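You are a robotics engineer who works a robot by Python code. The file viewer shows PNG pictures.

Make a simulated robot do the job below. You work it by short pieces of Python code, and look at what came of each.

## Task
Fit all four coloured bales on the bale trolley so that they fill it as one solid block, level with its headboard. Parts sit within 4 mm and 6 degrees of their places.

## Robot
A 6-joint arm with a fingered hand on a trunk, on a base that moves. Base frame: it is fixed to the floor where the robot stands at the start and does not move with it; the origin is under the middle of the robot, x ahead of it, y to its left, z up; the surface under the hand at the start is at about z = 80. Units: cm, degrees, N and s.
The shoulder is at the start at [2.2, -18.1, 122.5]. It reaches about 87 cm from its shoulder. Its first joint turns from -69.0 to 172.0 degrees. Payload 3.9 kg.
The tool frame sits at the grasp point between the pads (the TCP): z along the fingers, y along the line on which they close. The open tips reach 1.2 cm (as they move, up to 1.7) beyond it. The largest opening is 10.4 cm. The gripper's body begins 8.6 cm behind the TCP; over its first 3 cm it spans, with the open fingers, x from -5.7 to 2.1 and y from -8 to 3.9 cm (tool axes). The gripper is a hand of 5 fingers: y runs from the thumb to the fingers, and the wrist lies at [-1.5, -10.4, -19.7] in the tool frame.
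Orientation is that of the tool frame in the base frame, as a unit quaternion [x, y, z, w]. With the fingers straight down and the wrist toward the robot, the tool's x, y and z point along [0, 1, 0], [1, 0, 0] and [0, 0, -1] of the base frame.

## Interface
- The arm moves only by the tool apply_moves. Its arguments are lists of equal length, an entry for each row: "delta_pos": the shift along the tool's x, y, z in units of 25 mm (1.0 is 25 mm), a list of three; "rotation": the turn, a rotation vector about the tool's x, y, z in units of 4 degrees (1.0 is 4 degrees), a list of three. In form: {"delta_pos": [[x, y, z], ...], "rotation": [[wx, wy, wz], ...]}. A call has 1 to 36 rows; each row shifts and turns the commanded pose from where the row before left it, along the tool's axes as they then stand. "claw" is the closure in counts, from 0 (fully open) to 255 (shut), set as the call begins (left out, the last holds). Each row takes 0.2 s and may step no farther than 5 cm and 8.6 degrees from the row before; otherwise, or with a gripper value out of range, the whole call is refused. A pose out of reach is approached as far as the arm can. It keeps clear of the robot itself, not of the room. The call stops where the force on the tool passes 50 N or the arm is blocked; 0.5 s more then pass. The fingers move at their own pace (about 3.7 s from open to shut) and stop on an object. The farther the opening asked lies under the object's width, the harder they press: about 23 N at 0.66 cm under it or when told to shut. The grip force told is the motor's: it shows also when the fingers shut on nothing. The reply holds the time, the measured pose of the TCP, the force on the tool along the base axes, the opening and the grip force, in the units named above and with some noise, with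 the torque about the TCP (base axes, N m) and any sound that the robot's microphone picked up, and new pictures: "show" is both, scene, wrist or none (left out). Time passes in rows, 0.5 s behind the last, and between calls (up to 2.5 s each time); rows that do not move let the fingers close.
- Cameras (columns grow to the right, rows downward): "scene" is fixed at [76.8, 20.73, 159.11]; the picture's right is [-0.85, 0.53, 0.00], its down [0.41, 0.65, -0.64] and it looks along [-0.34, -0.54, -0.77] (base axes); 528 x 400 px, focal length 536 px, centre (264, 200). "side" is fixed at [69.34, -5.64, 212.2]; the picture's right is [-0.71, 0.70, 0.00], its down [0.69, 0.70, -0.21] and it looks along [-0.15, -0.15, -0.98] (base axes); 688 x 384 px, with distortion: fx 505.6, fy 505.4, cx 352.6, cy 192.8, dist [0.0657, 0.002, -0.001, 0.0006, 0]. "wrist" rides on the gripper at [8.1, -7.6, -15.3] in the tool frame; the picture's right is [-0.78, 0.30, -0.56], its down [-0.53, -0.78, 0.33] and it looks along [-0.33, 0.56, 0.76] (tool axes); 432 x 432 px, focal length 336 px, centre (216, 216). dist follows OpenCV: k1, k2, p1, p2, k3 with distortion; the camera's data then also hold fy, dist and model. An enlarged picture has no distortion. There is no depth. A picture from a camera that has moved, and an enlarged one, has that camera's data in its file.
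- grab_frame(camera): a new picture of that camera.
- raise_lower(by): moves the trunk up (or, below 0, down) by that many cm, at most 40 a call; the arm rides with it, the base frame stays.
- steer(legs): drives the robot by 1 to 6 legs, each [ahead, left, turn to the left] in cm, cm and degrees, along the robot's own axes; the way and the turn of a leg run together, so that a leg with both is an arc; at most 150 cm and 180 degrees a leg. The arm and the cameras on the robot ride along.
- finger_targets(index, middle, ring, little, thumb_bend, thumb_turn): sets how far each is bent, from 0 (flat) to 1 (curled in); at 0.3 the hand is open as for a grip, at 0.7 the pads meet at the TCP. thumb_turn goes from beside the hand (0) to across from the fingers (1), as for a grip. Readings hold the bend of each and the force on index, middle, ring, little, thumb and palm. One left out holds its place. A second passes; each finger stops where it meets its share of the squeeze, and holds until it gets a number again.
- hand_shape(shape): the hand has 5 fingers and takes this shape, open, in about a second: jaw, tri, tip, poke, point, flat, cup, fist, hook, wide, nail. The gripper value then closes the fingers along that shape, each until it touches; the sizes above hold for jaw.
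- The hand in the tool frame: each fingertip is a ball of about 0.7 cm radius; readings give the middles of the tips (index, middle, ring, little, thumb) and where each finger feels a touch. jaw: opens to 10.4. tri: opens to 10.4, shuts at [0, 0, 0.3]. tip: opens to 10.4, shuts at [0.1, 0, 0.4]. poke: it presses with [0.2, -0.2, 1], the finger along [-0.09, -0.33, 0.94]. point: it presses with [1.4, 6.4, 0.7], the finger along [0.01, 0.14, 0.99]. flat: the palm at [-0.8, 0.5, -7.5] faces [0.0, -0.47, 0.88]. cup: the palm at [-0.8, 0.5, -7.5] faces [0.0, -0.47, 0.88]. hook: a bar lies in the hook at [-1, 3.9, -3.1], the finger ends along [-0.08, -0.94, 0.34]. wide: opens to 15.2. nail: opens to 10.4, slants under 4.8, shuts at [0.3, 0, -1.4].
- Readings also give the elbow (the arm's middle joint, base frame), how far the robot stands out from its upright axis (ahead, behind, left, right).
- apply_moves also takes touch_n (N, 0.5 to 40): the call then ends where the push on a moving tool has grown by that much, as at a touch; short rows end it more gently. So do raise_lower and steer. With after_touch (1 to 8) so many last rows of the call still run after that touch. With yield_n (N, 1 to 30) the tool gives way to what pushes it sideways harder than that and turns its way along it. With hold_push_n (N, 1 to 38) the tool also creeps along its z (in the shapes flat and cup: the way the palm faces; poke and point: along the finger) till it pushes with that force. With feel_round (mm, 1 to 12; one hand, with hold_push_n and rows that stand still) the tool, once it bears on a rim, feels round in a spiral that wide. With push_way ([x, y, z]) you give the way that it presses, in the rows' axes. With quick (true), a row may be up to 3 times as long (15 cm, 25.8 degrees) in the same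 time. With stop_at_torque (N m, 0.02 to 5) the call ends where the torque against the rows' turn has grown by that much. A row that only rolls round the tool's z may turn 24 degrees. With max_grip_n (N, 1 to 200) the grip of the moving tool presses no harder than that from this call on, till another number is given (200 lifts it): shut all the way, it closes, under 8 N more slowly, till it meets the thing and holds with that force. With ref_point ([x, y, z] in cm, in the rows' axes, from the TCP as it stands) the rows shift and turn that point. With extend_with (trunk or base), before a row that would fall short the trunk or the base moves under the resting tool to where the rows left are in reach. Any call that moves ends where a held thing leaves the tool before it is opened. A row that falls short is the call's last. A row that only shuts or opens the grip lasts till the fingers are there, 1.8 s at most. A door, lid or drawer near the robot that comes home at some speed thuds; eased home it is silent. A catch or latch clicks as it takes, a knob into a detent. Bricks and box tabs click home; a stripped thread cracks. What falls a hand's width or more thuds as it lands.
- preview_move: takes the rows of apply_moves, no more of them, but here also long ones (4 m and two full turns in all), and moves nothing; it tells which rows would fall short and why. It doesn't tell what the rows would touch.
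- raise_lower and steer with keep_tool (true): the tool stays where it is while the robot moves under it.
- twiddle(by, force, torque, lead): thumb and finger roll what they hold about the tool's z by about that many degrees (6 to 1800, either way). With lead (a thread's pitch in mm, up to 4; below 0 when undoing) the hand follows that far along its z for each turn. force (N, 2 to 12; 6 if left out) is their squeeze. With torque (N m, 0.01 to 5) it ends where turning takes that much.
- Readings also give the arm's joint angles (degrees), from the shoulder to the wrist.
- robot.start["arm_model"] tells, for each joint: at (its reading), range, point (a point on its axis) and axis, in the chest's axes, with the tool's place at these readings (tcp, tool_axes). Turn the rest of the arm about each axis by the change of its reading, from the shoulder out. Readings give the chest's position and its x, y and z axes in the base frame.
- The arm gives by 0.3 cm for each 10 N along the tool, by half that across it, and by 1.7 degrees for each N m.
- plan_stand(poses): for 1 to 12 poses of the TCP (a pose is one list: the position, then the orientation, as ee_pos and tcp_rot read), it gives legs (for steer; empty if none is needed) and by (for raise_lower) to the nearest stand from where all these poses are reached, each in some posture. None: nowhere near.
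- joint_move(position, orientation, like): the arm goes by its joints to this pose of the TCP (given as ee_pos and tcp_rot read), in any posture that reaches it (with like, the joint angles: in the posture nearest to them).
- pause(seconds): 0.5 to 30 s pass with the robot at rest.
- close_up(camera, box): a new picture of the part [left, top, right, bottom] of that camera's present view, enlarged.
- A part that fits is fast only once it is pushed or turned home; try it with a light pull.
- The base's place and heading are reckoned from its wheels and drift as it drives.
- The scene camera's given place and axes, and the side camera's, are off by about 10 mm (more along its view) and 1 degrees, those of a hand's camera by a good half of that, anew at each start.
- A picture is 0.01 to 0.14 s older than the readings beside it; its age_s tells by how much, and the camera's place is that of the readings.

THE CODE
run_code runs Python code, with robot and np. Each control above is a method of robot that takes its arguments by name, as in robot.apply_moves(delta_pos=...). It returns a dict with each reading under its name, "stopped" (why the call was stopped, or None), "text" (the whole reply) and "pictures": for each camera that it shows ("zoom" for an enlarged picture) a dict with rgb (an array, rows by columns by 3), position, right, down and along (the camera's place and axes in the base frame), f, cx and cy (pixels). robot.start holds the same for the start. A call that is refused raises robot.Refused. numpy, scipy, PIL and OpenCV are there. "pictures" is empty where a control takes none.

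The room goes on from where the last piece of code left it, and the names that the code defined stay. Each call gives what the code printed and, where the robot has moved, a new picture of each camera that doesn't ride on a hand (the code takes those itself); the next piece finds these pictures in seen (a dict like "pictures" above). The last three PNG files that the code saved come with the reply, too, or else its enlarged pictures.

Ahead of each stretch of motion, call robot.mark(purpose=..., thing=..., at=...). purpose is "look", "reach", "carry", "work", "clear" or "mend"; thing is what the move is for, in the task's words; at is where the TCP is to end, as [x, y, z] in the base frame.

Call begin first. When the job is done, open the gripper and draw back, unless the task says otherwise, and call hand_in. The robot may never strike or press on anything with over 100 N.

Request:
begin()

```text
The code runs in /workdir/runs/start0.
t: 0.0
ee_pos: [44.79, -38.93, 106.53]
tcp_rot: [0.707, 0.708, 0.0, 0.0]
force: [-0.5, -0.2, 0.9]
torque: [0.02, 0.01, 0.01]
finger_gap: 10.37
grip_force: 0.0
shape: jaw
bend: [0.3, 0.3, 0.3, 0.3, 0.3, 0.97]
finger forces: [0.1, 0.0, 0.0, 0.1, 0.1, 0.1]
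fingertips: [[0.59, 5.8, 0.33], [-1.12, 5.93, 0.35], [-2.8, 5.84, -0.05], [-4.29, 5.67, -1.99], [0.04, -5.86, 0.14]]
joint angles: [11.6, 80.5, 0.0, 126.7, 65.5, -73.3, 37.9]
elbow: [5.9, -50.8, 117.86]
trunk travel left (down, up): [-33.0, 12.7]
robot x, y, heading: [0.01, 0.07, 0.1]
stands out: [52.4, 28.4, 28.4, 58.6]
chest position: [-1.8, -0.48, 122.59]
chest axes: [[0.999, 0.0002, -0.0445], [0.0, 1.0, 0.0039], [0.0445, -0.0039, 0.999]]
at 0 s; pictures: scene, side
```

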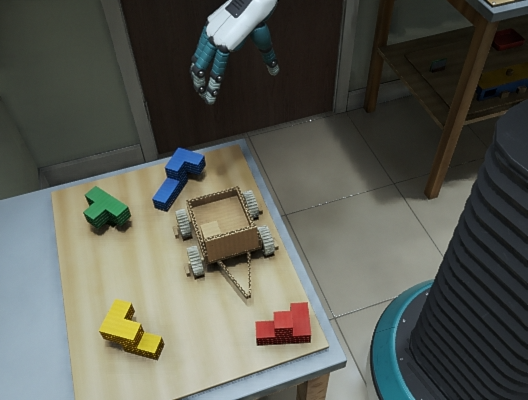

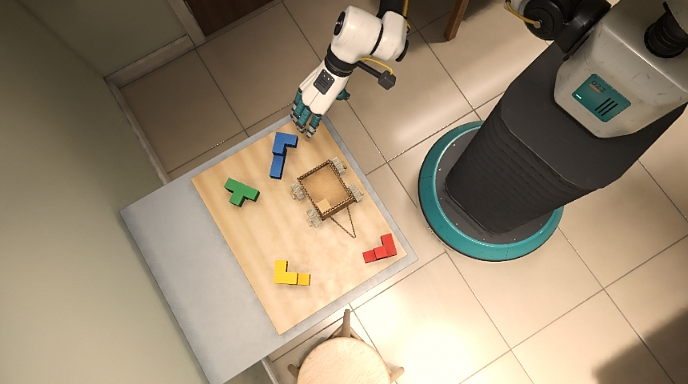

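```python
from PIL import Image
import json
print(robot.start.keys())
print(robot.start['arm_model'])
def cu(cam, box, name):
    r = robot.close_up(camera=cam, box=box)
    p = r['pictures']['zoom']
    Image.fromarray(p['rgb']).save(name)
    print(name, p['rgb'].shape, {k:v for k,v in p.items() if k!='rgb'})
    return p
z1 = cu('scene',[160,170,290,310],'a.png')
z2 = cu('side',[280,145,380,245],'b.png')
```

```text
dict_keys(['stopped', 'text', 't', 'ee_pos', 'tcp_rot', 'force', 'torque', 'finger_gap', 'grip_force', 'shape', 'bend', 'finger forces', 'fingertips', 'joint angles', 'elbow', 'trunk travel left (down, up)', 'robot x, y, heading', 'stands out', 'chest position', 'chest axes', 'pictures', 'arm_model'])
{'at': [11.57, 80.48, 0.0, 126.74, 65.5, -73.35, 37.88], 'range': [[-66.0, 170.0], [-23.0, 147.0], [0.0, 0.0], [2.0, 144.0], [-164.0, 164.0], [-115.0, 115.0], [-172.0, 172.0]], 'point': [[3.93, -10.69, 0.15], [3.93, -17.66, 0.17], [4.26, -27.45, -1.4], [7.95, -50.31, -4.46], [17.2, -46.94, -2.0], [35.91, -39.62, 5.71], [39.4, -39.65, 1.46]], 'axis': [[-0.0002, -1.0, 0.0039], [-0.9796, -0.0006, -0.201], [0.0, 0.0, 0.0], [-0.1982, -0.1616, 0.9667], [0.7653, 0.5908, 0.2557], [0.4751, -0.7863, 0.395], [0.6355, -0.0039, -0.7721]], 'slides': [False, False, False, False, False, False, False], 'tcp': [47.19, -38.23, -13.56], 'tool_axes': [[-0.0012, 1.0, -0.0061], [0.9991, 0.0015, 0.0428], [0.0428, -0.006, -0.9991]]}
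a.png (400, 528, 3) {'position': array([ 76.8 ,  20.73, 159.11]), 'right': array([-0.8479,  0.5302,  0.    ]), 'down': array([ 0.408 ,  0.6526, -0.6385]), 'along': array([-0.3385, -0.5413, -0.7697]), 'f': 1530.6, 'cx': 375.4, 'cy': 85.7, 'age_s': 0.117}
b.png (382, 688, 3) {'position': array([ 69.34,  -5.64, 212.2 ]), 'right': array([-0.7125,  0.7017,  0.    ]), 'down': array([ 0.6855,  0.696 , -0.2139]), 'along': array([-0.1501, -0.1524, -0.9769]), 'f': 1932.5, 'cx': 430.1, 'cy': 182.5, 'age_s': 0.1}
at 0 s; pictures: a.png, b.png
```

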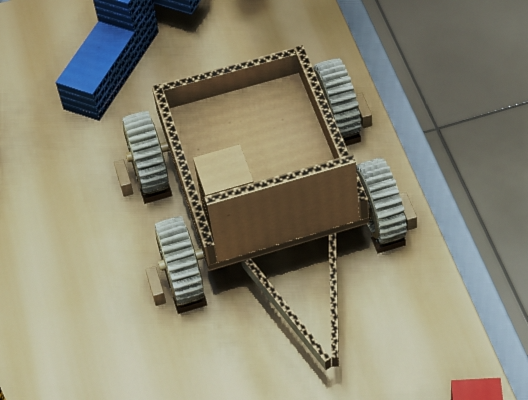

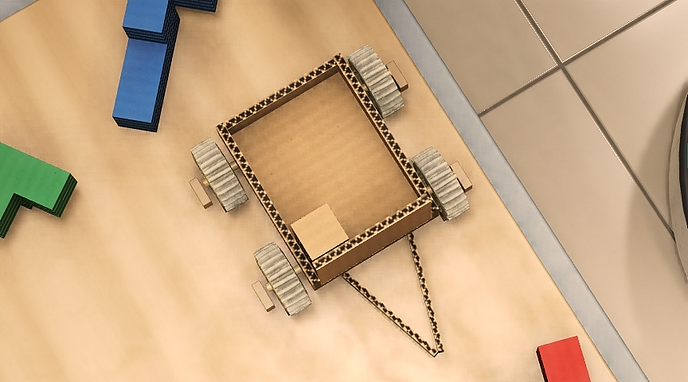

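```python
Z={}
def cuq(cam, c, w):
    ar = 400/528 if cam=='scene' else 384/688
    box=[c[0]-w/2,c[1]-w*ar/2,c[0]+w/2,c[1]+w*ar/2]
    return robot.close_up(camera=cam, box=box)['pictures']['zoom']
cs={'blue':((179,178),(283,154)),'green':((107,208),(241,193)),'yellow':((131,330),(292,274)),'red':((284,324),(380,249))}
for k,(a,b) in cs.items():
    Z[k]=(cuq('scene',a,100),cuq('side',b,114))
    print(k,[(p['rgb'].shape,p['f'],p['cx'],p['cy']) for p in Z[k]])
def pair(k,s=1.5):
    a,b=Z[k]
    im=Image.new('RGB',(528+688,400))
    im.paste(Image.fromarray(a['rgb']),(0,0)); im.paste(Image.fromarray(b['rgb']),(528,0))
    return im
for i,ks in enumerate([('blue','green'),('yellow','red')]):
    im=Image.new('RGB',(1216,800))
    im.paste(pair(ks[0]),(0,0)); im.paste(pair(ks[1]),(0,400)); im.save(f'p{i}.png')
```

```text
blue [((400, 528, 3), 2827.0, 712.5, 316.1), ((382, 688, 3), 3040.7, 761.2, 423.8)]
green [((400, 528, 3), 2827.0, 1092.5, 157.8), ((382, 688, 3), 3040.7, 1011.4, 189.8)]
yellow [((400, 528, 3), 2827.0, 965.8, -486.0), ((382, 688, 3), 3044.5, 707.4, -296.9)]
red [((400, 528, 3), 2827.0, 158.5, -454.4), ((382, 688, 3), 3044.5, 179.5, -147.0)]
at 0 s; pictures: p0.png, p1.png
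```

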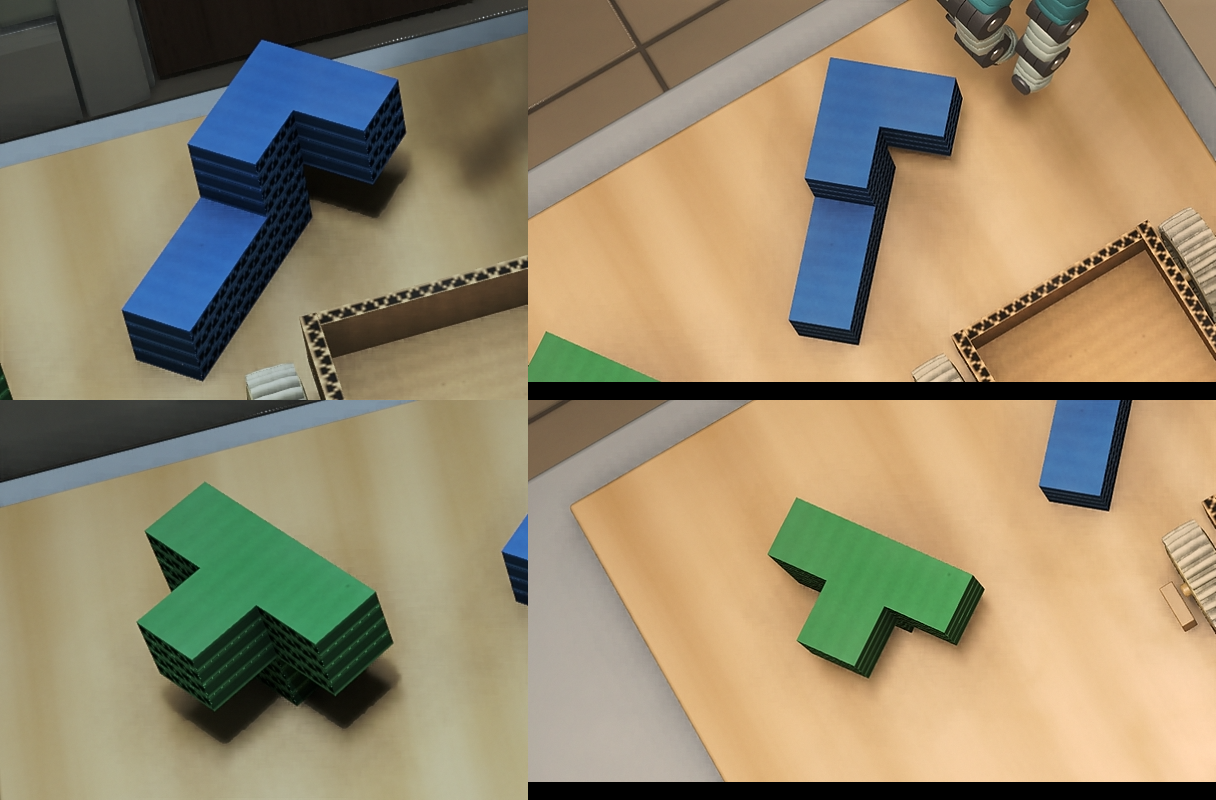

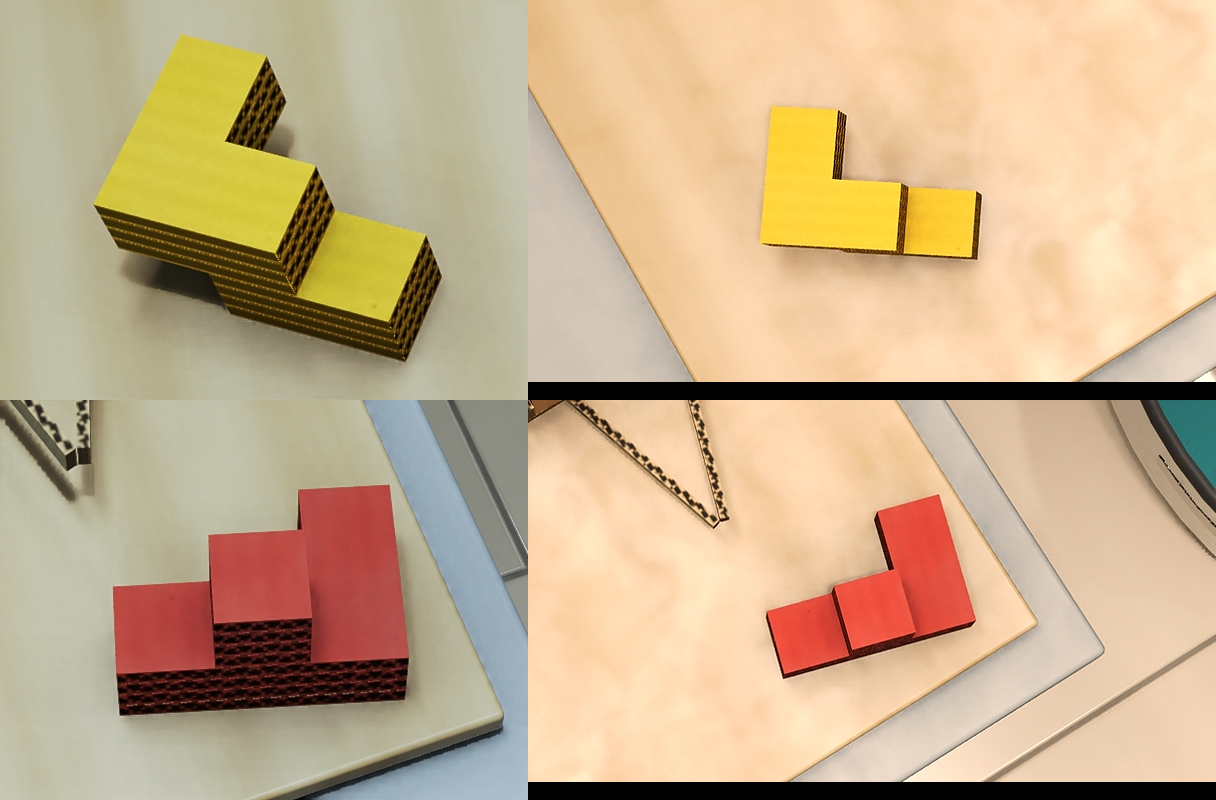

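```python
T1=cuq('scene',(223,232),130)
T2=cuq('side',(327,190),130)
def up(p,s=2,gamma=1.0):
    a=p['rgb'].astype(float)/255
    a=(a**gamma*255).astype(np.uint8)
    return Image.fromarray(a).resize((a.shape[1]*s,a.shape[0]*s),Image.BICUBIC)
up(T1).save('a.png'); up(T2).save('b.png')
W0=robot.grab_frame(camera='wrist')['pictures']['wrist']
up(W0).save('c.png')
print({k:v for k,v in W0.items() if k!='rgb'})
```

```text
{'position': array([ 37.31, -30.97, 121.79]), 'right': array([ 0.2973, -0.7764,  0.5556]), 'down': array([-0.7763, -0.5354, -0.3329]), 'along': array([ 0.5559, -0.3324, -0.7619]), 'f': 335.7, 'cx': 216.0, 'cy': 216.0, 'age_s': 0.018}
at 0 s; pictures: a.png, b.png, c.png
```

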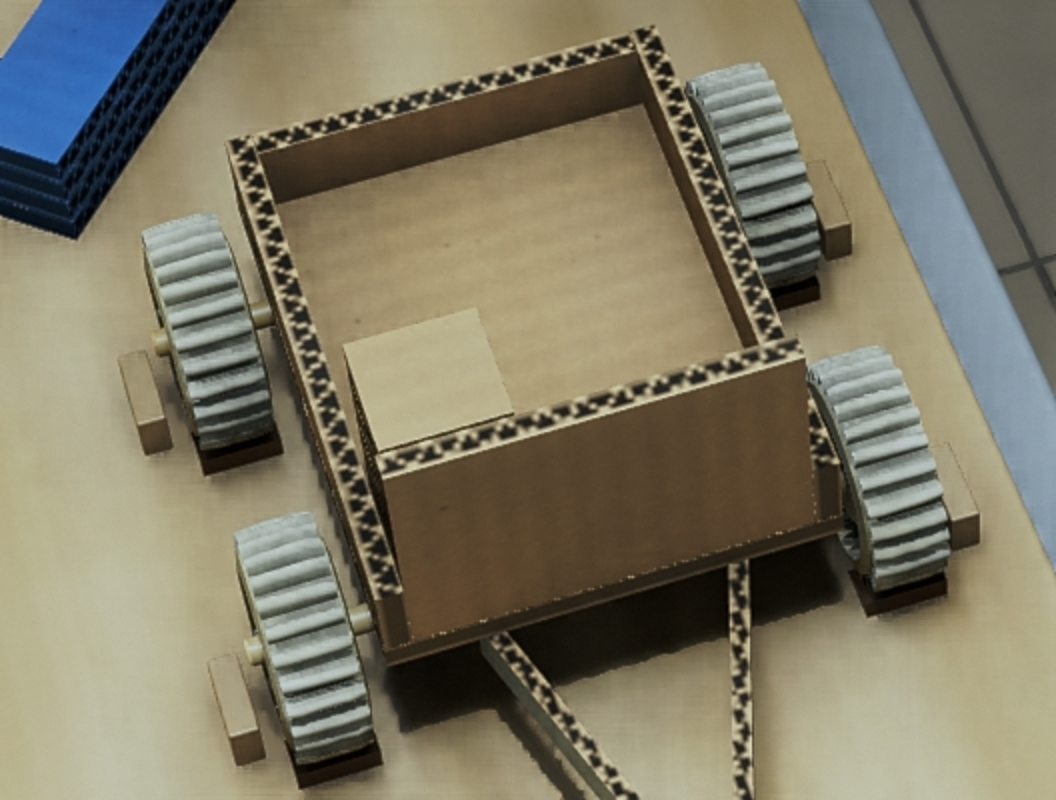

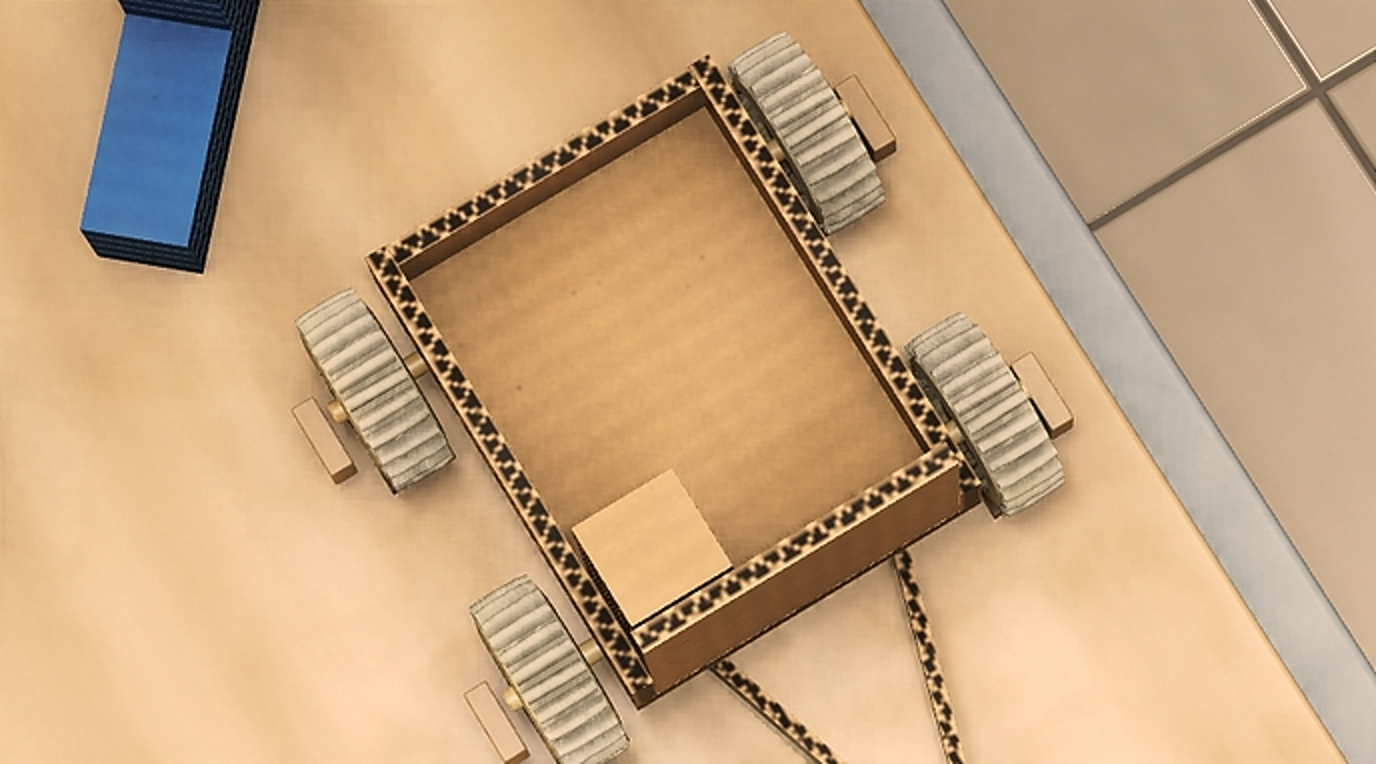

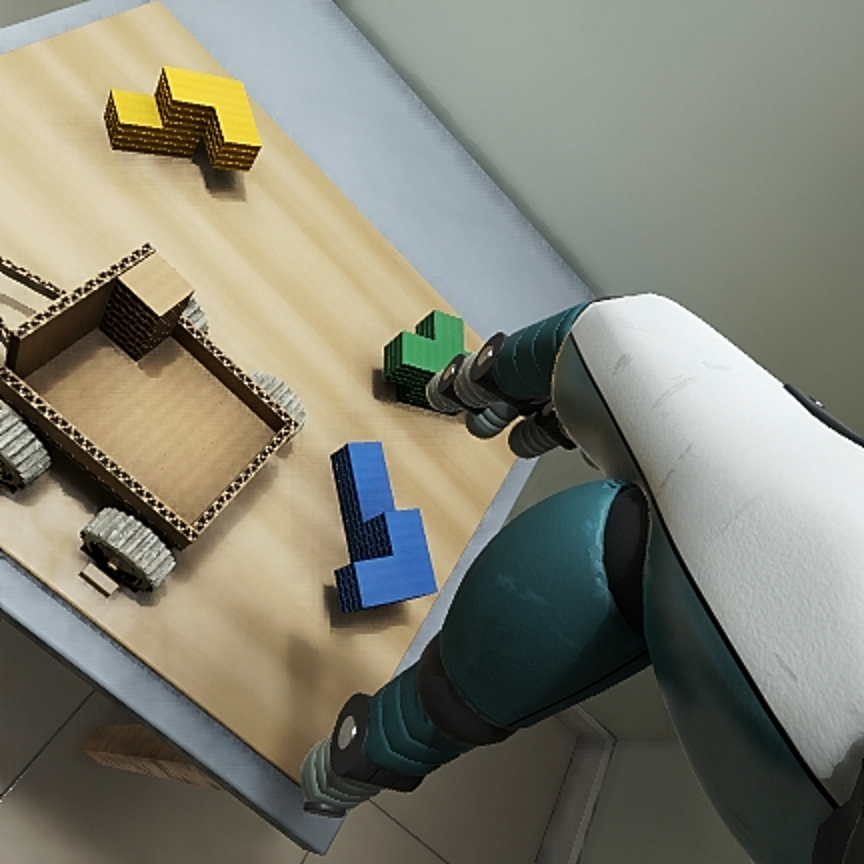

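```python
def cuw(c,w):
    return robot.close_up(camera='wrist', box=[c[0]-w/2,c[1]-w/2,c[0]+w/2,c[1]+w/2])['pictures']['zoom']
WZ={'green':cuw((213,180),80),'blue':cuw((192,264),110),'yellow':cuw((92,62),100),'trolley':cuw((85,200),170)}
im=Image.new('RGB',(1728,864))
im.paste(up(WZ['green'],2,0.6),(0,0)); im.paste(up(WZ['blue'],2,0.6),(864,0)); im.save('a.png')
im=Image.new('RGB',(1728,864))
im.paste(up(WZ['yellow'],2,0.7),(0,0)); im.paste(up(WZ['trolley'],2,0.7),(864,0)); im.save('b.png')
up(Z['green'][0],2,0.5).save('c.png')
```

```text
at 0 s; pictures: a.png, b.png, c.png
```

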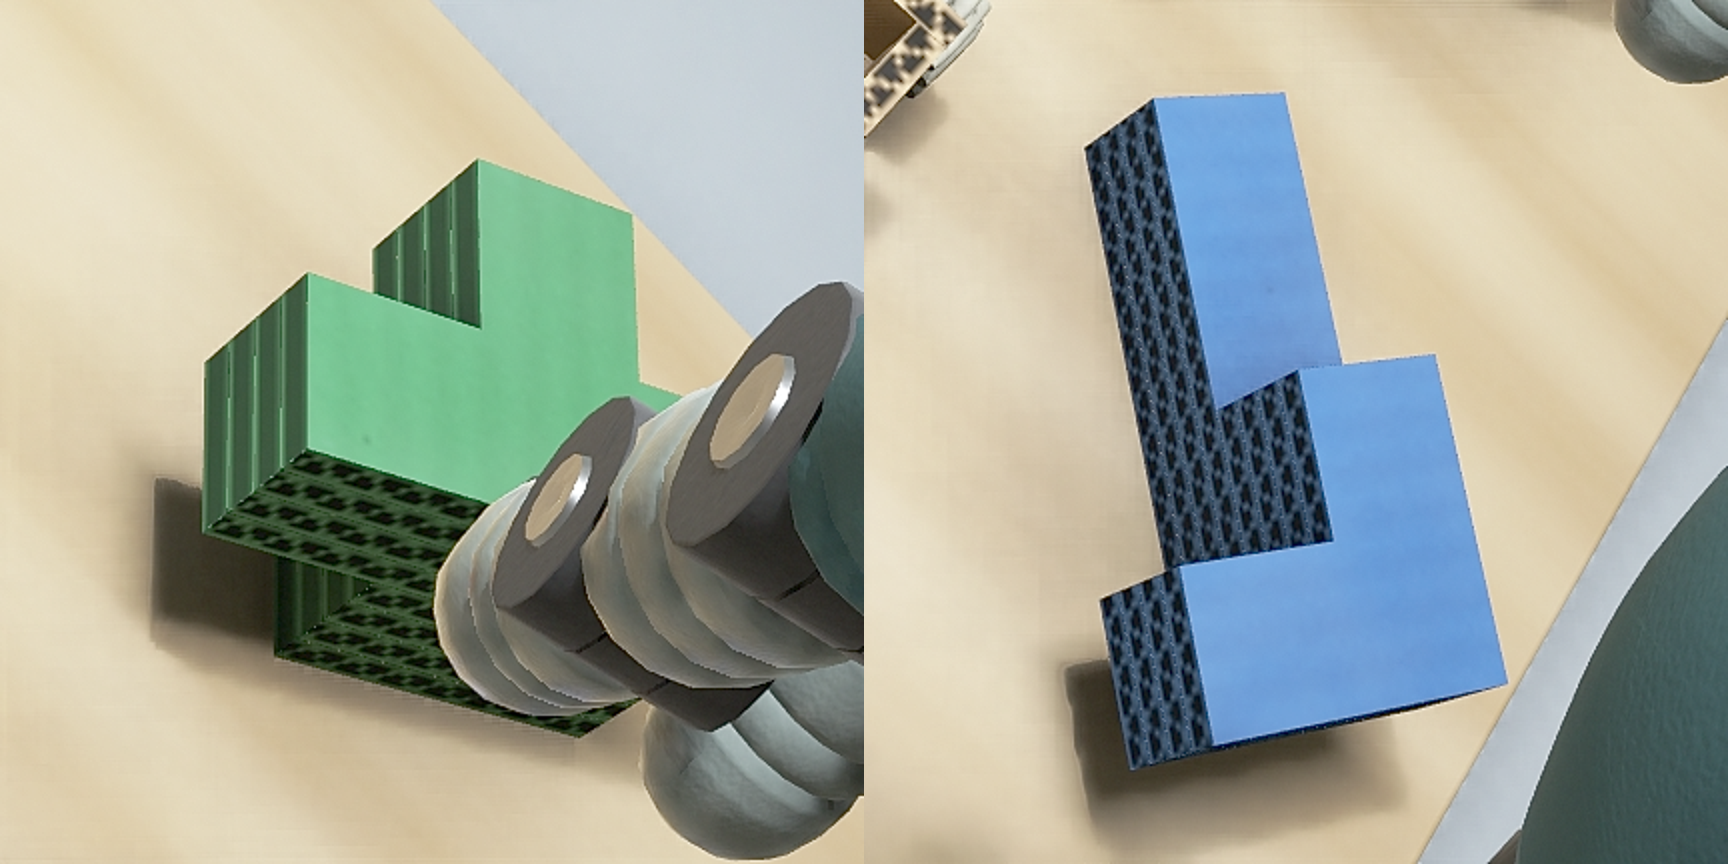

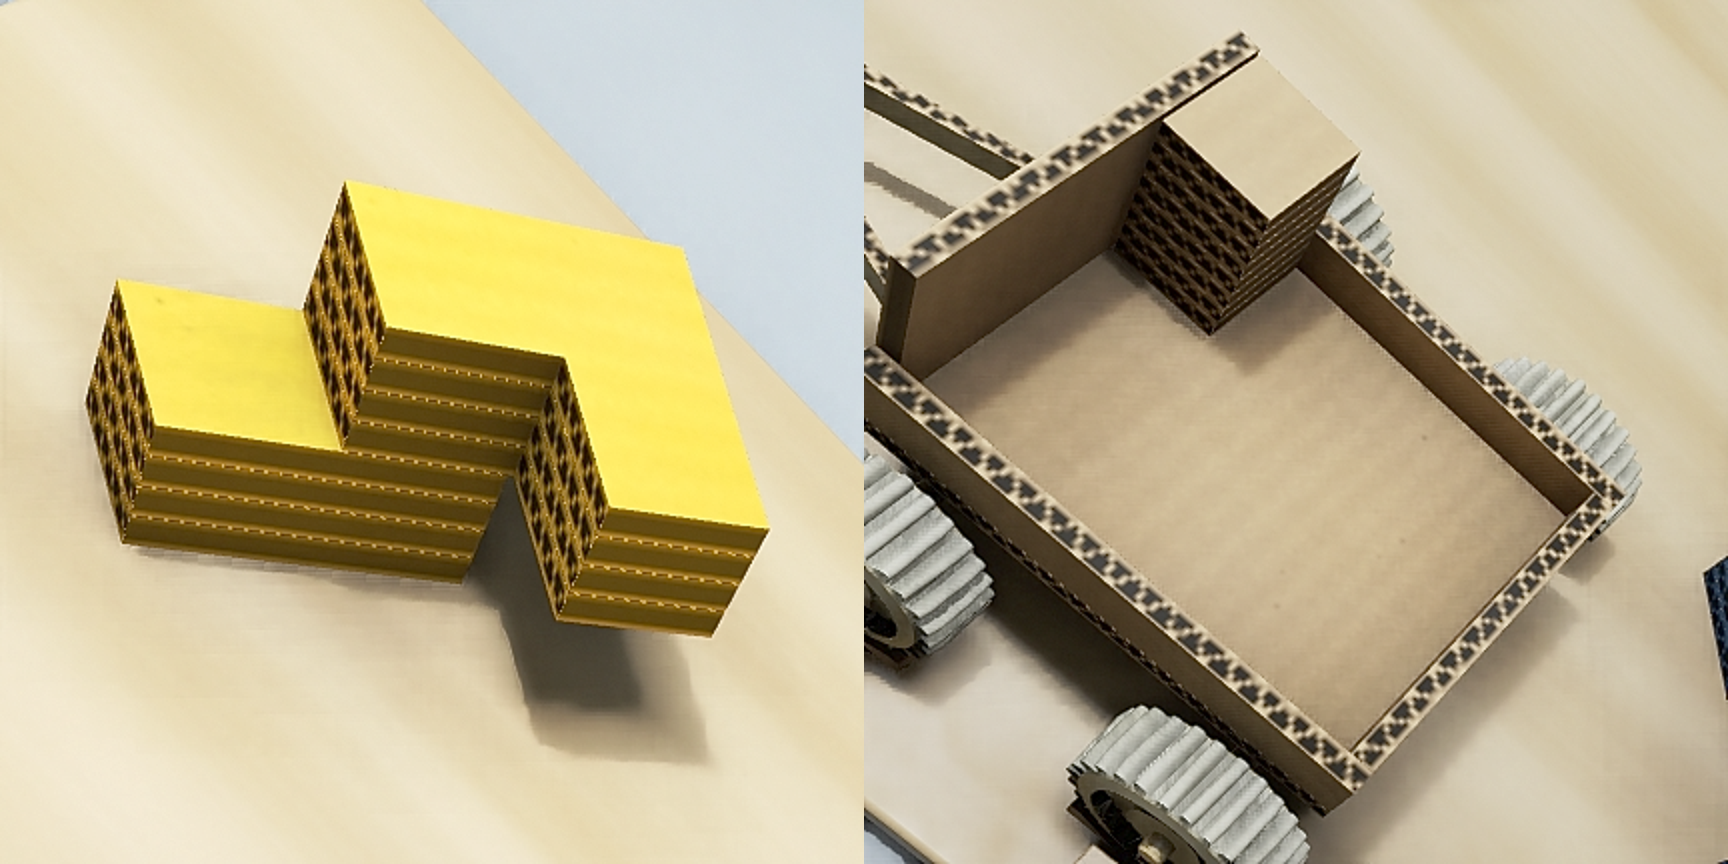

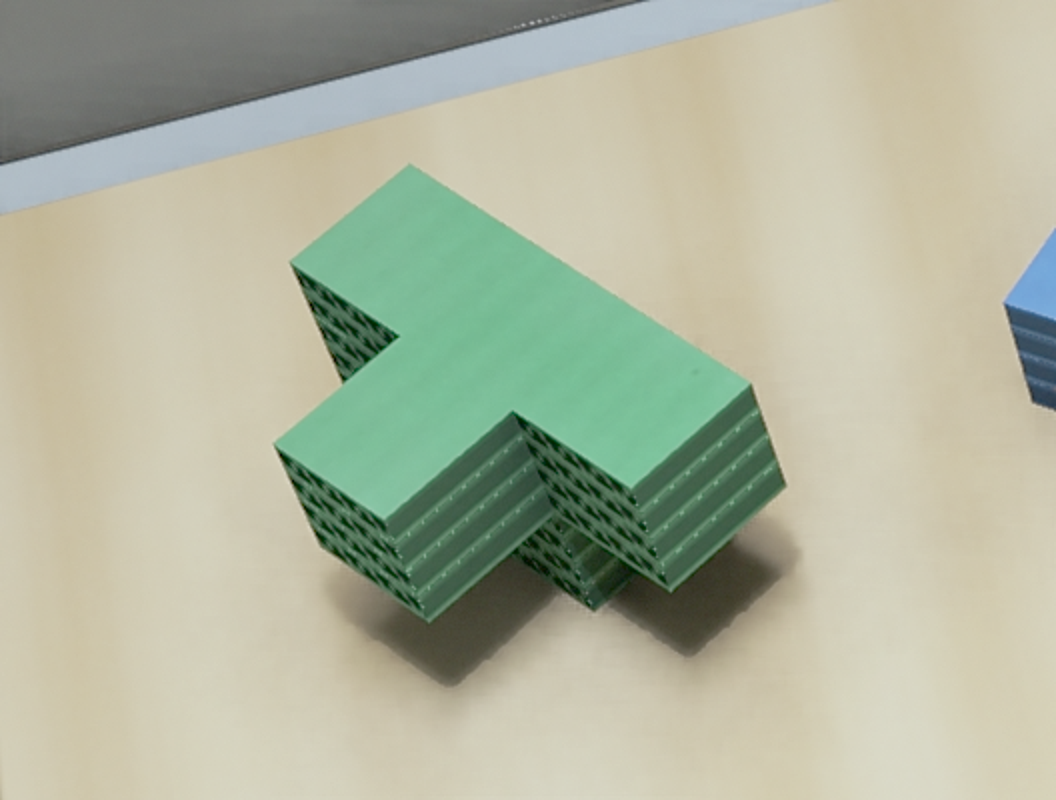

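```python
import itertools
P={'blue':[(0,0,0),(0,1,0),(0,2,0),(0,2,1),(0,3,1),(1,3,1)],
'green':[(0,1,1),(1,1,1),(2,1,1),(1,0,1),(0,1,0),(1,1,0)],
'yellow':[(0,0,1),(0,1,1),(1,0,1),(1,0,0),(2,0,0)],
'red':[(0,0,0),(1,0,0),(2,0,0),(2,1,0),(1,0,1)]}
free={(x,y,z) for x in range(3) for y in range(4) for z in range(2)}-{(0,0,0),(0,0,1)}
def places(c):
    out=[]
    for flip in (0,1):
        for k in range(4):
            a=np.array(c)
            if flip: a=a*[-1,1,-1]+[0,0,1]
            for _ in range(k): a=np.c_[-a[:,1],a[:,0],a[:,2]]
            for dx in range(-5,8):
                for dy in range(-5,8):
                    s=[tuple(int(v) for v in q) for q in a+[dx,dy,0]]
                    if set(s)<=free: out.append((flip,k,dx,dy,s))
    return out
PL={k:places(v) for k,v in P.items()}
sols=[]
for combo in itertools.product(*PL.values()):
    if len(set().union(*[set(c[4]) for c in combo]))==22: sols.append(combo)
for s in sols:
    print([(n,)+c[:4] for n,c in zip(P,s)])
    g={q:n[0] for n,c in zip(P,s) for q in c[4]}
    for y in (3,2,1,0): print('   '.join(''.join(g.get((x,y,z),'#') for x in range(3)) for z in (0,1)))
```

```text
[('blue', 0, 2, 2, 3), ('green', 0, 1, 1, 1), ('yellow', 0, 2, 2, 3), ('red', 0, 3, 1, 2)]
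yyb   gyy
grb   ggy
grb   grb
#rr   #bb
at 0 s; pictures: none, as the robot has not moved
```

```python
from scipy.spatial.transform import Rotation as Rot
from scipy.optimize import least_squares
import cv2
OBS=[] # (cam, pic, obj, vertex, uv)
def add(cam,pic,obj,d,off=(0,0),s=1):
    for v,uv in d.items(): OBS.append((cam,pic,obj,v,(np.array(uv,float)-off)/s))
add('scene',Z['blue'][0],'blue',{(0,4,2):(262,40),(2,4,2):(398,79),(2,3,2):(364,131),(1,3,2):(294,111),(1,2,2):(257,165),(0,2,2):(188,145),(0,0,1):(122,310),(1,0,1):(191,332),(0,0,0):(136,359),(1,0,0):(204,381),(2,4,1):(406,133),(2,3,1):(373,184)})
add('side',Z['blue'][1],'blue',{(0,4,2):(831,57),(2,4,2):(955,78),(2,3,2):(944,137),(1,3,2):(880,127),(1,2,2):(867,188),(0,2,2):(805,178),(0,0,1):(789,320),(1,0,1):(851,330),(1,0,0):(859,345)},(528,0))
add('wrist',WZ['blue'],'blue',{(0,4,2):(1507,684),(2,4,2):(1213,746),(2,3,2):(1180,566),(1,3,2):(1333,541),(1,2,2):(1300,369),(0,2,2):(1436,354),(0,0,1):(1284,93),(1,0,1):(1154,99),(1,0,0):(1085,148)} if False else {(0,0,1):(1284,93),(1,0,1):(1154,99),(1,0,0):(1085,148),(1,2,2):(1300,369),(0,2,2):(1436,354),(0,4,2):(1507,684),(2,4,2):(1213,746),(2,3,2):(1180,566),(1,3,2):(1333,541),(2,4,1):(1130,770),(2,3,1):(1100,599)},(864,0),2)
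add('scene',Z['green'][0],'green',{(0,2,2):(410,163),(3,2,2):(751,383),(3,1,2):(632,487),(2,1,2):(513,411),(2,0,2):(386,521),(1,0,2):(274,445),(1,1,2):(399,335),(0,1,2):(290,262),(3,2,1):(787,486),(3,1,1):(670,592),(2,0,1):(429,622),(2,1,0):(595,611)},(0,0),2)
add('side',Z['green'][1],'green',{(0,2,2):(797,498),(3,2,2):(974,574),(3,1,2):(946,632),(2,1,2):(886,607),(2,0,2):(857,666),(1,0,2):(797,640),(1,1,2):(826,581),(0,1,2):(768,554)},(528,400))
add('wrist',WZ['green'],'green',{(2,0,2):(478,158),(1,0,2):(632,213),(2,1,2):(481,328),(3,1,2):(308,272),(3,2,2):(308,448),(3,2,1):(203,531),(3,1,1):(205,362),(2,2,0):(275,657),(0,2,0):(580,738)},(0,0),2)
add('scene',Z['yellow'][0],'yellow',{(0,2,2):(181,35),(1,2,2):(268,56),(1,1,2):(226,141),(2,1,2):(317,165),(2,0,2):(276,253),(0,0,2):(94,205),(3,1,1):(427,234),(3,0,1):(390,321),(3,0,0):(406,361),(3,1,0):(442,276)})
add('side',Z['yellow'][1],'yellow',{(0,2,2):(771,106),(1,2,2):(838,110),(1,1,2):(833,179),(2,1,2):(901,182),(2,0,2):(897,251),(0,0,2):(761,243),(3,1,1):(977,190),(3,0,1):(972,257)},(528,0))
add('wrist',WZ['yellow'],'yellow',{(0,2,2):(769,529),(1,2,2):(608,506),(1,1,2):(566,357),(2,1,2):(386,327),(2,0,2):(346,180),(0,0,2):(682,247),(3,1,1):(156,426),(3,0,1):(118,279),(3,1,0):(123,543),(1,1,0):(463,583),(0,2,1):(713,637),(1,2,1):(558,620)},(0,0),2)
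add('scene',Z['red'][0],'red',{(0,1,1):(113,587),(0,0,1):(117,673),(0,0,0):(120,715),(3,0,0):(405,699),(3,0,1):(408,658),(3,2,1):(389,485),(2,2,1):(299,489),(1,1,2):(208,535),(2,1,2):(304,530),(2,0,2):(311,618),(1,0,2):(213,622)},(0,400))
add('side',Z['red'][1],'red',{(0,1,1):(767,611),(0,0,1):(783,673),(3,0,1):(974,621),(3,2,1):(939,494),(2,2,1):(877,512),(1,1,2):(834,586),(2,1,2):(899,568),(2,0,2):(915,633),(1,0,2):(850,651)},(528,400))
add('scene',T1,'trolley',{(0,1,2):(344,345),(1,1,2):(475,308),(1,0,2):(513,412),(0,0,2):(378,452)},(0,0),2)
add('side',T2,'trolley',{(0,1,2):(572,526),(1,1,2):(671,468),(1,0,2):(731,567),(0,0,2):(632,625)},(0,0),2)
add('wrist',WZ['trolley'],'trolley',{(0,1,2):(1360,153),(1,1,2):(1271,222),(1,0,2):(1165,122),(0,0,2):(1258,55),(1,1,0):(1212,334),(1,0,0):(1113,250)},(864,0),2)
def camRt(pic,d=np.zeros(6)):
    R=np.array([pic['right'],pic['down'],pic['along']]).T
    u,_,vt=np.linalg.svd(R); R=u@vt
    return R@Rot.from_rotvec(np.radians(d[3:])).as_matrix(), np.array(pic['position'])+R@d[:3]
def proj(pic,X,d=np.zeros(6)):
    R,t=camRt(pic,d); q=(np.atleast_2d(X)-t)@R
    return np.c_[pic['f']*q[:,0]/q[:,2]+pic['cx'],pic['f']*q[:,1]/q[:,2]+pic['cy']]
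def ray(pic,uv,d=np.zeros(6)):
    R,t=camRt(pic,d); v=R@np.array([(uv[0]-pic['cx'])/pic['f'],(uv[1]-pic['cy'])/pic['f'],1]); return t,v/np.linalg.norm(v)
def Rz(a): return Rot.from_euler('z',a,degrees=True).as_matrix()
names=['blue','green','yellow','red','trolley']; cams=['scene','side','wrist']
def unpack(x):
    D={c:x[6*i:6*i+6] for i,c in enumerate(cams)}
    O={n:x[18+3*i:21+3*i] for i,n in enumerate(names)}
    return D,O,x[33],x[34],x[35],x[36]
def res(x):
    D,O,p,h,z0,zb=unpack(x); r=[]
    for cam,pic,obj,v,uv in OBS:
        o=O[obj]; X=Rz(o[2])@(np.array(v)*[p,p,h])+[o[0],o[1],zb if obj=='trolley' else z0]
        r+=list((proj(pic,X,D[cam])[0]-uv)/1.0)
    for c in cams:
        s=0.55 if c=='wrist' else 1
        r+=list(D[c]/(np.array([.6,.6,1.0,.6,.6,.6])*s))
    return np.array(r)
x0=np.r_[np.zeros(18),60,-42,135,75,-45,110,75,-25,135,57,-10,150,55,-25,165,2.9,2.4,80,84]
s=least_squares(res,x0); D,O,p,h,z0,zb=unpack(s.x)
np.set_printoptions(precision=3,suppress=True,linewidth=150)
print(D,O,p,h,z0,zb,np.std(s.fun),np.abs(s.fun).max())
print(np.sqrt(np.diag(np.linalg.inv(s.jac.T@s.jac))))
```

```text
{'scene': array([ 0.301,  0.493,  0.296,  0.018, -1.159,  0.638]), 'side': array([-0.019,  0.417,  0.372,  0.074, -0.191, -0.101]), 'wrist': array([ 0.246,  0.092, -0.293,  0.101, -0.107,  0.431])} {'blue': array([ 62.308, -44.562, 125.937]), 'green': array([ 75.382, -48.468, 111.699]), 'yellow': array([ 80.04 , -22.913, 132.63 ]), 'red': array([ 60.391, -10.733, 150.775]), 'trolley': array([ 60.083, -26.38 , 167.311])} 2.788910075919015 2.7966240616685707 80.41092042903477 84.65380135004615 0.9291857970978841 2.6874727245869963
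[0.358 0.368 0.564 0.074 0.165 0.191 0.39  0.39  0.782 0.157 0.157 0.24  0.28  0.315 0.406 0.171 0.107 0.187 0.371 0.372 0.257 0.438 0.4   0.264
 0.437 0.318 0.259 0.335 0.308 0.269 0.338 0.301 0.42  0.024 0.026 0.603 0.568]
at 0 s; pictures: none, as the robot has not moved
```

```python
AM=robot.start['arm_model']
CP=np.array(robot.start['chest position']); CA=np.array(robot.start['chest axes']).T
JI=[0,1,3,4,5,6]
def fk(q,CP=CP,CA=CA,full=False):
    R=np.eye(3); t=np.zeros(3); pts=[]
    for i in range(7):
        a=np.array(AM['axis'][i]); p_=np.array(AM['point'][i])
        pts.append(CP+CA@(R@p_+t))
        if np.linalg.norm(a)<.5: continue
        Ri=Rot.from_rotvec(a/np.linalg.norm(a)*np.radians(q[i]-AM['at'][i])).as_matrix()
        t=t+R@(p_-Ri@p_); R=R@Ri
    pos=CP+CA@(R@np.array(AM['tcp'])+t); Rt=CA@R@np.array(AM['tool_axes']).T
    return (pos,Rt,pts) if full else (pos,Rt)
print(fk(robot.start['joint angles']))
R0=np.array([[0,1,0],[1,0,0],[0,0,-1.]]).T
def Rpsi(psi): return Rz(psi)@R0
lo=np.array([AM['range'][i][0] for i in JI]); hi=np.array([AM['range'][i][1] for i in JI])
def ik(pos,R,q0,CP=CP,CA=CA):
    def f(x):
        q=np.zeros(7); q[JI]=x; p_,R_=fk(q,CP,CA)
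        return np.r_[p_-pos,20*Rot.from_matrix(R_@R.T).as_rotvec()]
    s=least_squares(f,np.clip(np.array(q0)[JI],lo+.01,hi-.01),bounds=(lo,hi))
    q=np.zeros(7); q[JI]=s.x; return q,np.linalg.norm(s.fun)
q00=np.array(robot.start['joint angles'])
for nm,pos in [('trolley',(55,-31,90)),('red',(56,-10,85)),('blue',(56,-47,86)),('yellow',(77,-21,85)),('green',(71,-45,86))]:
    print(nm)
    for sg in (1,-1):
        q=q00
        for psi in range(0,211,15):
            q,e=ik(np.array(pos),Rpsi(sg*psi),q)
            if psi%30==0: print('  ',sg*psi,q.round(0),round(e,2),fk(q,full=True)[2][3].round(0))
```

```text
(array([ 44.767, -38.668, 106.829]), array([[-0.001,  1.   , -0.001],
       [ 1.   ,  0.001, -0.002],
       [-0.002, -0.001, -1.   ]]))
trolley
   0 [ 26.  16.   0. 101.  15. -88.   3.] 0.0 [ 18. -27.  95.]
   30 [ 30.  24.   0.  96.  42. -89. -22.] 0.0 [ 18. -32.  97.]
   60 [ 39.  26.   0.  82.  57. -99. -52.] 0.0 [ 22. -33. 100.]
   90 [  52.   21.    0.   61.   55. -114.  -85.] 0.0 [ 27. -30. 105.]
   120 [  77.   15.    0.   13.   32. -113. -129.] 0.0 [ 34. -26. 117.]
   150 [  80.    9.    0.    6.   15. -115. -157.] 1.43 [ 35. -24. 118.]
   180 [  79.    3.    0.    4.   -0. -115. -172.] 4.29 [ 35. -20. 118.]
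   210 [  76.   -5.    0.    2.  -17. -111. -172.] 12.43 [ 35. -15. 116.]
   0 [ 26.  16.   0. 101.  15. -88.   3.] 0.0 [ 18. -27.  95.]
   -30 [ 28.   5.   0.  97. -12. -90.  25.] 0.0 [ 19. -21.  94.]
   -60 [ 33.  -1.   0.  86. -33. -96.  51.] 0.0 [ 22. -18.  96.]
   -90 [  41.   -3.    0.   71.  -41. -106.   79.] 0.0 [ 25. -16.  99.]
   -120 [  52.   -2.    0.   50.  -38. -115.  110.] 1.04 [ 29. -17. 103.]
   -150 [  74.    1.    0.   11.  -19. -115.  147.] 0.65 [ 34. -18. 115.]
   -180 [  79.    5.    0.    4.   -3. -115.  172.] 1.47 [ 35. -21. 118.]
   -210 [  81.   12.    0.    2.   11. -114.  172.] 9.63 [ 34. -25. 119.]
red
   0 [ 25. -21.   0.  91. -21. -77.  -0.] 0.0 [17. -6. 95.]
   30 [ 28. -13.   0.  93.   5. -85. -27.] 0.0 [ 19. -11.  95.]
   60 [ 35.  -5.   0.  85.  26. -96. -50.] 0.0 [ 22. -15.  96.]
   90 [  45.   -3.    0.   69.   36. -106.  -76.] 0.0 [ 27. -16. 100.]
   120 [  59.   -5.    0.   41.   33. -112. -107.] 0.0 [ 31. -15. 107.]
   150 [  72.   -9.    0.   15.   20. -110. -138.] 1.36 [ 34. -13. 114.]
   180 [  72.  -14.    0.   11.    4. -113. -165.] 2.3 [ 33. -10. 114.]
   210 [  74.  -21.    0.    2.  -13. -107. -172.] 6.46 [ 32.  -6. 115.]
   0 [ 25. -21.   0.  91. -21. -77.  -0.] 0.0 [17. -6. 95.]
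   -30 [ 28. -23.   0.  82. -39. -78.  32.] 1.77 [18. -5. 96.]
   -60 [ 37. -23.   0.  65. -50. -89.  67.] 2.6 [22. -5. 99.]
   -90 [  47.  -23.    0.   45.  -50. -103.  101.] 1.47 [ 26.  -5. 103.]
   -120 [  62.  -22.    0.   21.  -35. -110.  138.] 0.0 [ 30.  -6. 109.]
   -150 [  72.  -18.    0.    8.  -14. -110.  168.] 1.65 [ 33.  -8. 114.]
   -180 [  77.  -11.    0.    2.    4. -108.  172.] 7.48 [ 34. -12. 117.]
   -210 [  76.   -2.    0.    2.   22. -105.  172.] 15.21 [ 35. -17. 116.]
blue
   0 [ 29.  35.   0.  79.  37. -70.  -7.] 0.0 [ 17. -37. 100.]
   30 [ 39.  37.   0.  64.  57. -78. -45.] 0.0 [ 20. -38. 103.]
   60 [ 67.  33.   0.  20.  50. -88. -92.] 0.49 [ 28. -36. 113.]
   90 [  69.   31.    0.   20.   44.  -98. -116.] 3.62 [ 29. -35. 114.]
   120 [  71.   26.    0.   17.   30. -106. -142.] 5.71 [ 31. -33. 114.]
   150 [  72.   21.    0.   14.   12. -108. -171.] 6.34 [ 32. -30. 115.]
   180 [  76.   13.    0.    2.   -8. -100. -172.] 10.09 [ 34. -26. 116.]
   210 [  69.    6.    0.    2.  -29.  -93. -172.] 16.32 [ 33. -22. 112.]
   0 [ 29.  35.   0.  79.  37. -70.  -7.] 0.0 [ 17. -37. 100.]
   -30 [ 29.  28.   0.  81.  10. -74.  25.] 0.0 [ 18. -34.  98.]
   -60 [ 34.  20.   0.  72. -12. -82.  52.] 0.0 [ 21. -29.  98.]
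   -90 [ 45.  15.   0.  55. -25. -91.  78.] 0.0 [ 26. -27. 101.]
   -120 [ 63.  13.   0.  21. -29. -94. 109.] 0.0 [ 32. -26. 109.]
   -150 [ 72.  14.   0.   7. -21. -97. 136.] 2.91 [ 33. -26. 114.]
   -180 [  73.   17.    0.   10.   -6. -105.  161.] 5.33 [ 33. -28. 115.]
   -210 [  76.   23.    0.    5.    9. -104.  172.] 8.27 [ 32. -31. 117.]
yellow
   0 [ 71.  -2.   0.  10.  -3. -38.   4.] 2.38 [ 34. -17. 113.]
   30 [ 71.   2.   0.  15.  24. -46. -41.] 3.94 [ 34. -19. 113.]
   60 [ 72.   5.   0.  17.  35. -59. -73.] 6.91 [ 34. -21. 114.]
   90 [ 73.   5.   0.  17.  36. -70. -98.] 10.28 [ 34. -21. 114.]
   120 [  74.    3.    0.   16.   30.  -80. -123.] 13.25 [ 34. -20. 115.]
   150 [  75.   -1.    0.   14.   16.  -87. -150.] 15.19 [ 35. -18. 116.]
   180 [  76.   -5.    0.   10.   -1.  -88. -172.] 15.7 [ 35. -15. 116.]
   210 [  75.  -12.    0.    2.  -25.  -79. -172.] 17.58 [ 34. -11. 115.]
   0 [ 71.  -2.   0.  10.  -3. -38.   4.] 2.38 [ 34. -17. 113.]
   -30 [ 71.  -5.   0.   5. -33. -41.  53.] 2.9 [ 34. -15. 113.]
   -60 [ 71.  -8.   0.   3. -44. -53.  87.] 5.23 [ 34. -14. 113.]
   -90 [ 72.  -9.   0.   3. -42. -65. 111.] 8.47 [ 34. -13. 114.]
   -120 [ 73.  -9.   0.   4. -33. -76. 133.] 11.74 [ 34. -13. 115.]
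   -150 [ 75.  -7.   0.   7. -19. -84. 156.] 14.32 [ 34. -14. 115.]
   -180 [ 76.  -3.   0.  11.  -1. -88. 172.] 15.96 [ 35. -16. 116.]
   -210 [ 80.   4.   0.   2.  21. -81. 172.] 19.52 [ 35. -21. 118.]
green
   0 [ 70.  20.   0.  15.  22. -45. -25.] 2.14 [ 32. -29. 113.]
   30 [ 70.  23.   0.  18.  39. -56. -60.] 4.77 [ 31. -31. 114.]
   60 [ 71.  24.   0.  19.  44. -68. -87.] 8.14 [ 31. -32. 114.]
   90 [  72.   23.    0.   18.   39.  -79. -112.] 11.38 [ 32. -31. 115.]
   120 [  74.   20.    0.   17.   28.  -88. -138.] 13.78 [ 33. -29. 115.]
   150 [  75.   16.    0.   13.   11.  -91. -167.] 14.79 [ 33. -27. 116.]
   180 [  77.    9.    0.    5.   -9.  -85. -172.] 15.93 [ 34. -23. 116.]
   210 [  70.    3.    0.    2.  -35.  -76. -172.] 19.06 [ 34. -20. 113.]
   0 [ 70.  20.   0.  15.  22. -45. -25.] 2.14 [ 32. -29. 113.]
   -30 [ 70.  15.   0.  10.  -8. -41.  22.] 1.29 [ 33. -27. 113.]
   -60 [ 71.  12.   0.   5. -31. -48.  66.] 2.59 [ 33. -25. 113.]
   -90 [ 72.  10.   0.   4. -37. -61.  95.] 5.43 [ 34. -24. 114.]
   -120 [ 73.   9.   0.   5. -33. -72. 118.] 8.82 [ 34. -23. 114.]
   -150 [ 74.  10.   0.   7. -22. -82. 140.] 11.94 [ 34. -24. 115.]
   -180 [ 75.  12.   0.  10.  -7. -89. 166.] 14.12 [ 34. -25. 116.]
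   -210 [ 77.  18.   0.   8.  11. -89. 172.] 16.35 [ 33. -28. 117.]
at 0 s; pictures: none, as the robot has not moved
```

```python
TA=cuq('scene',(217,207),88); TB=cuq('scene',(230,243),88)
up(TA,3).save('a.png'); up(TB,3).save('b.png')
WA=cuw((72,150),72); WB=cuw((122,240),80); WC=cuw((36,170),72)
im=Image.new('RGB',(1728,864))
im.paste(up(WA,2,0.7),(0,0)); im.paste(up(WB,2,0.7),(864,0)); im.save('c.png')
```

```text
at 0 s; pictures: a.png, b.png, c.png
```

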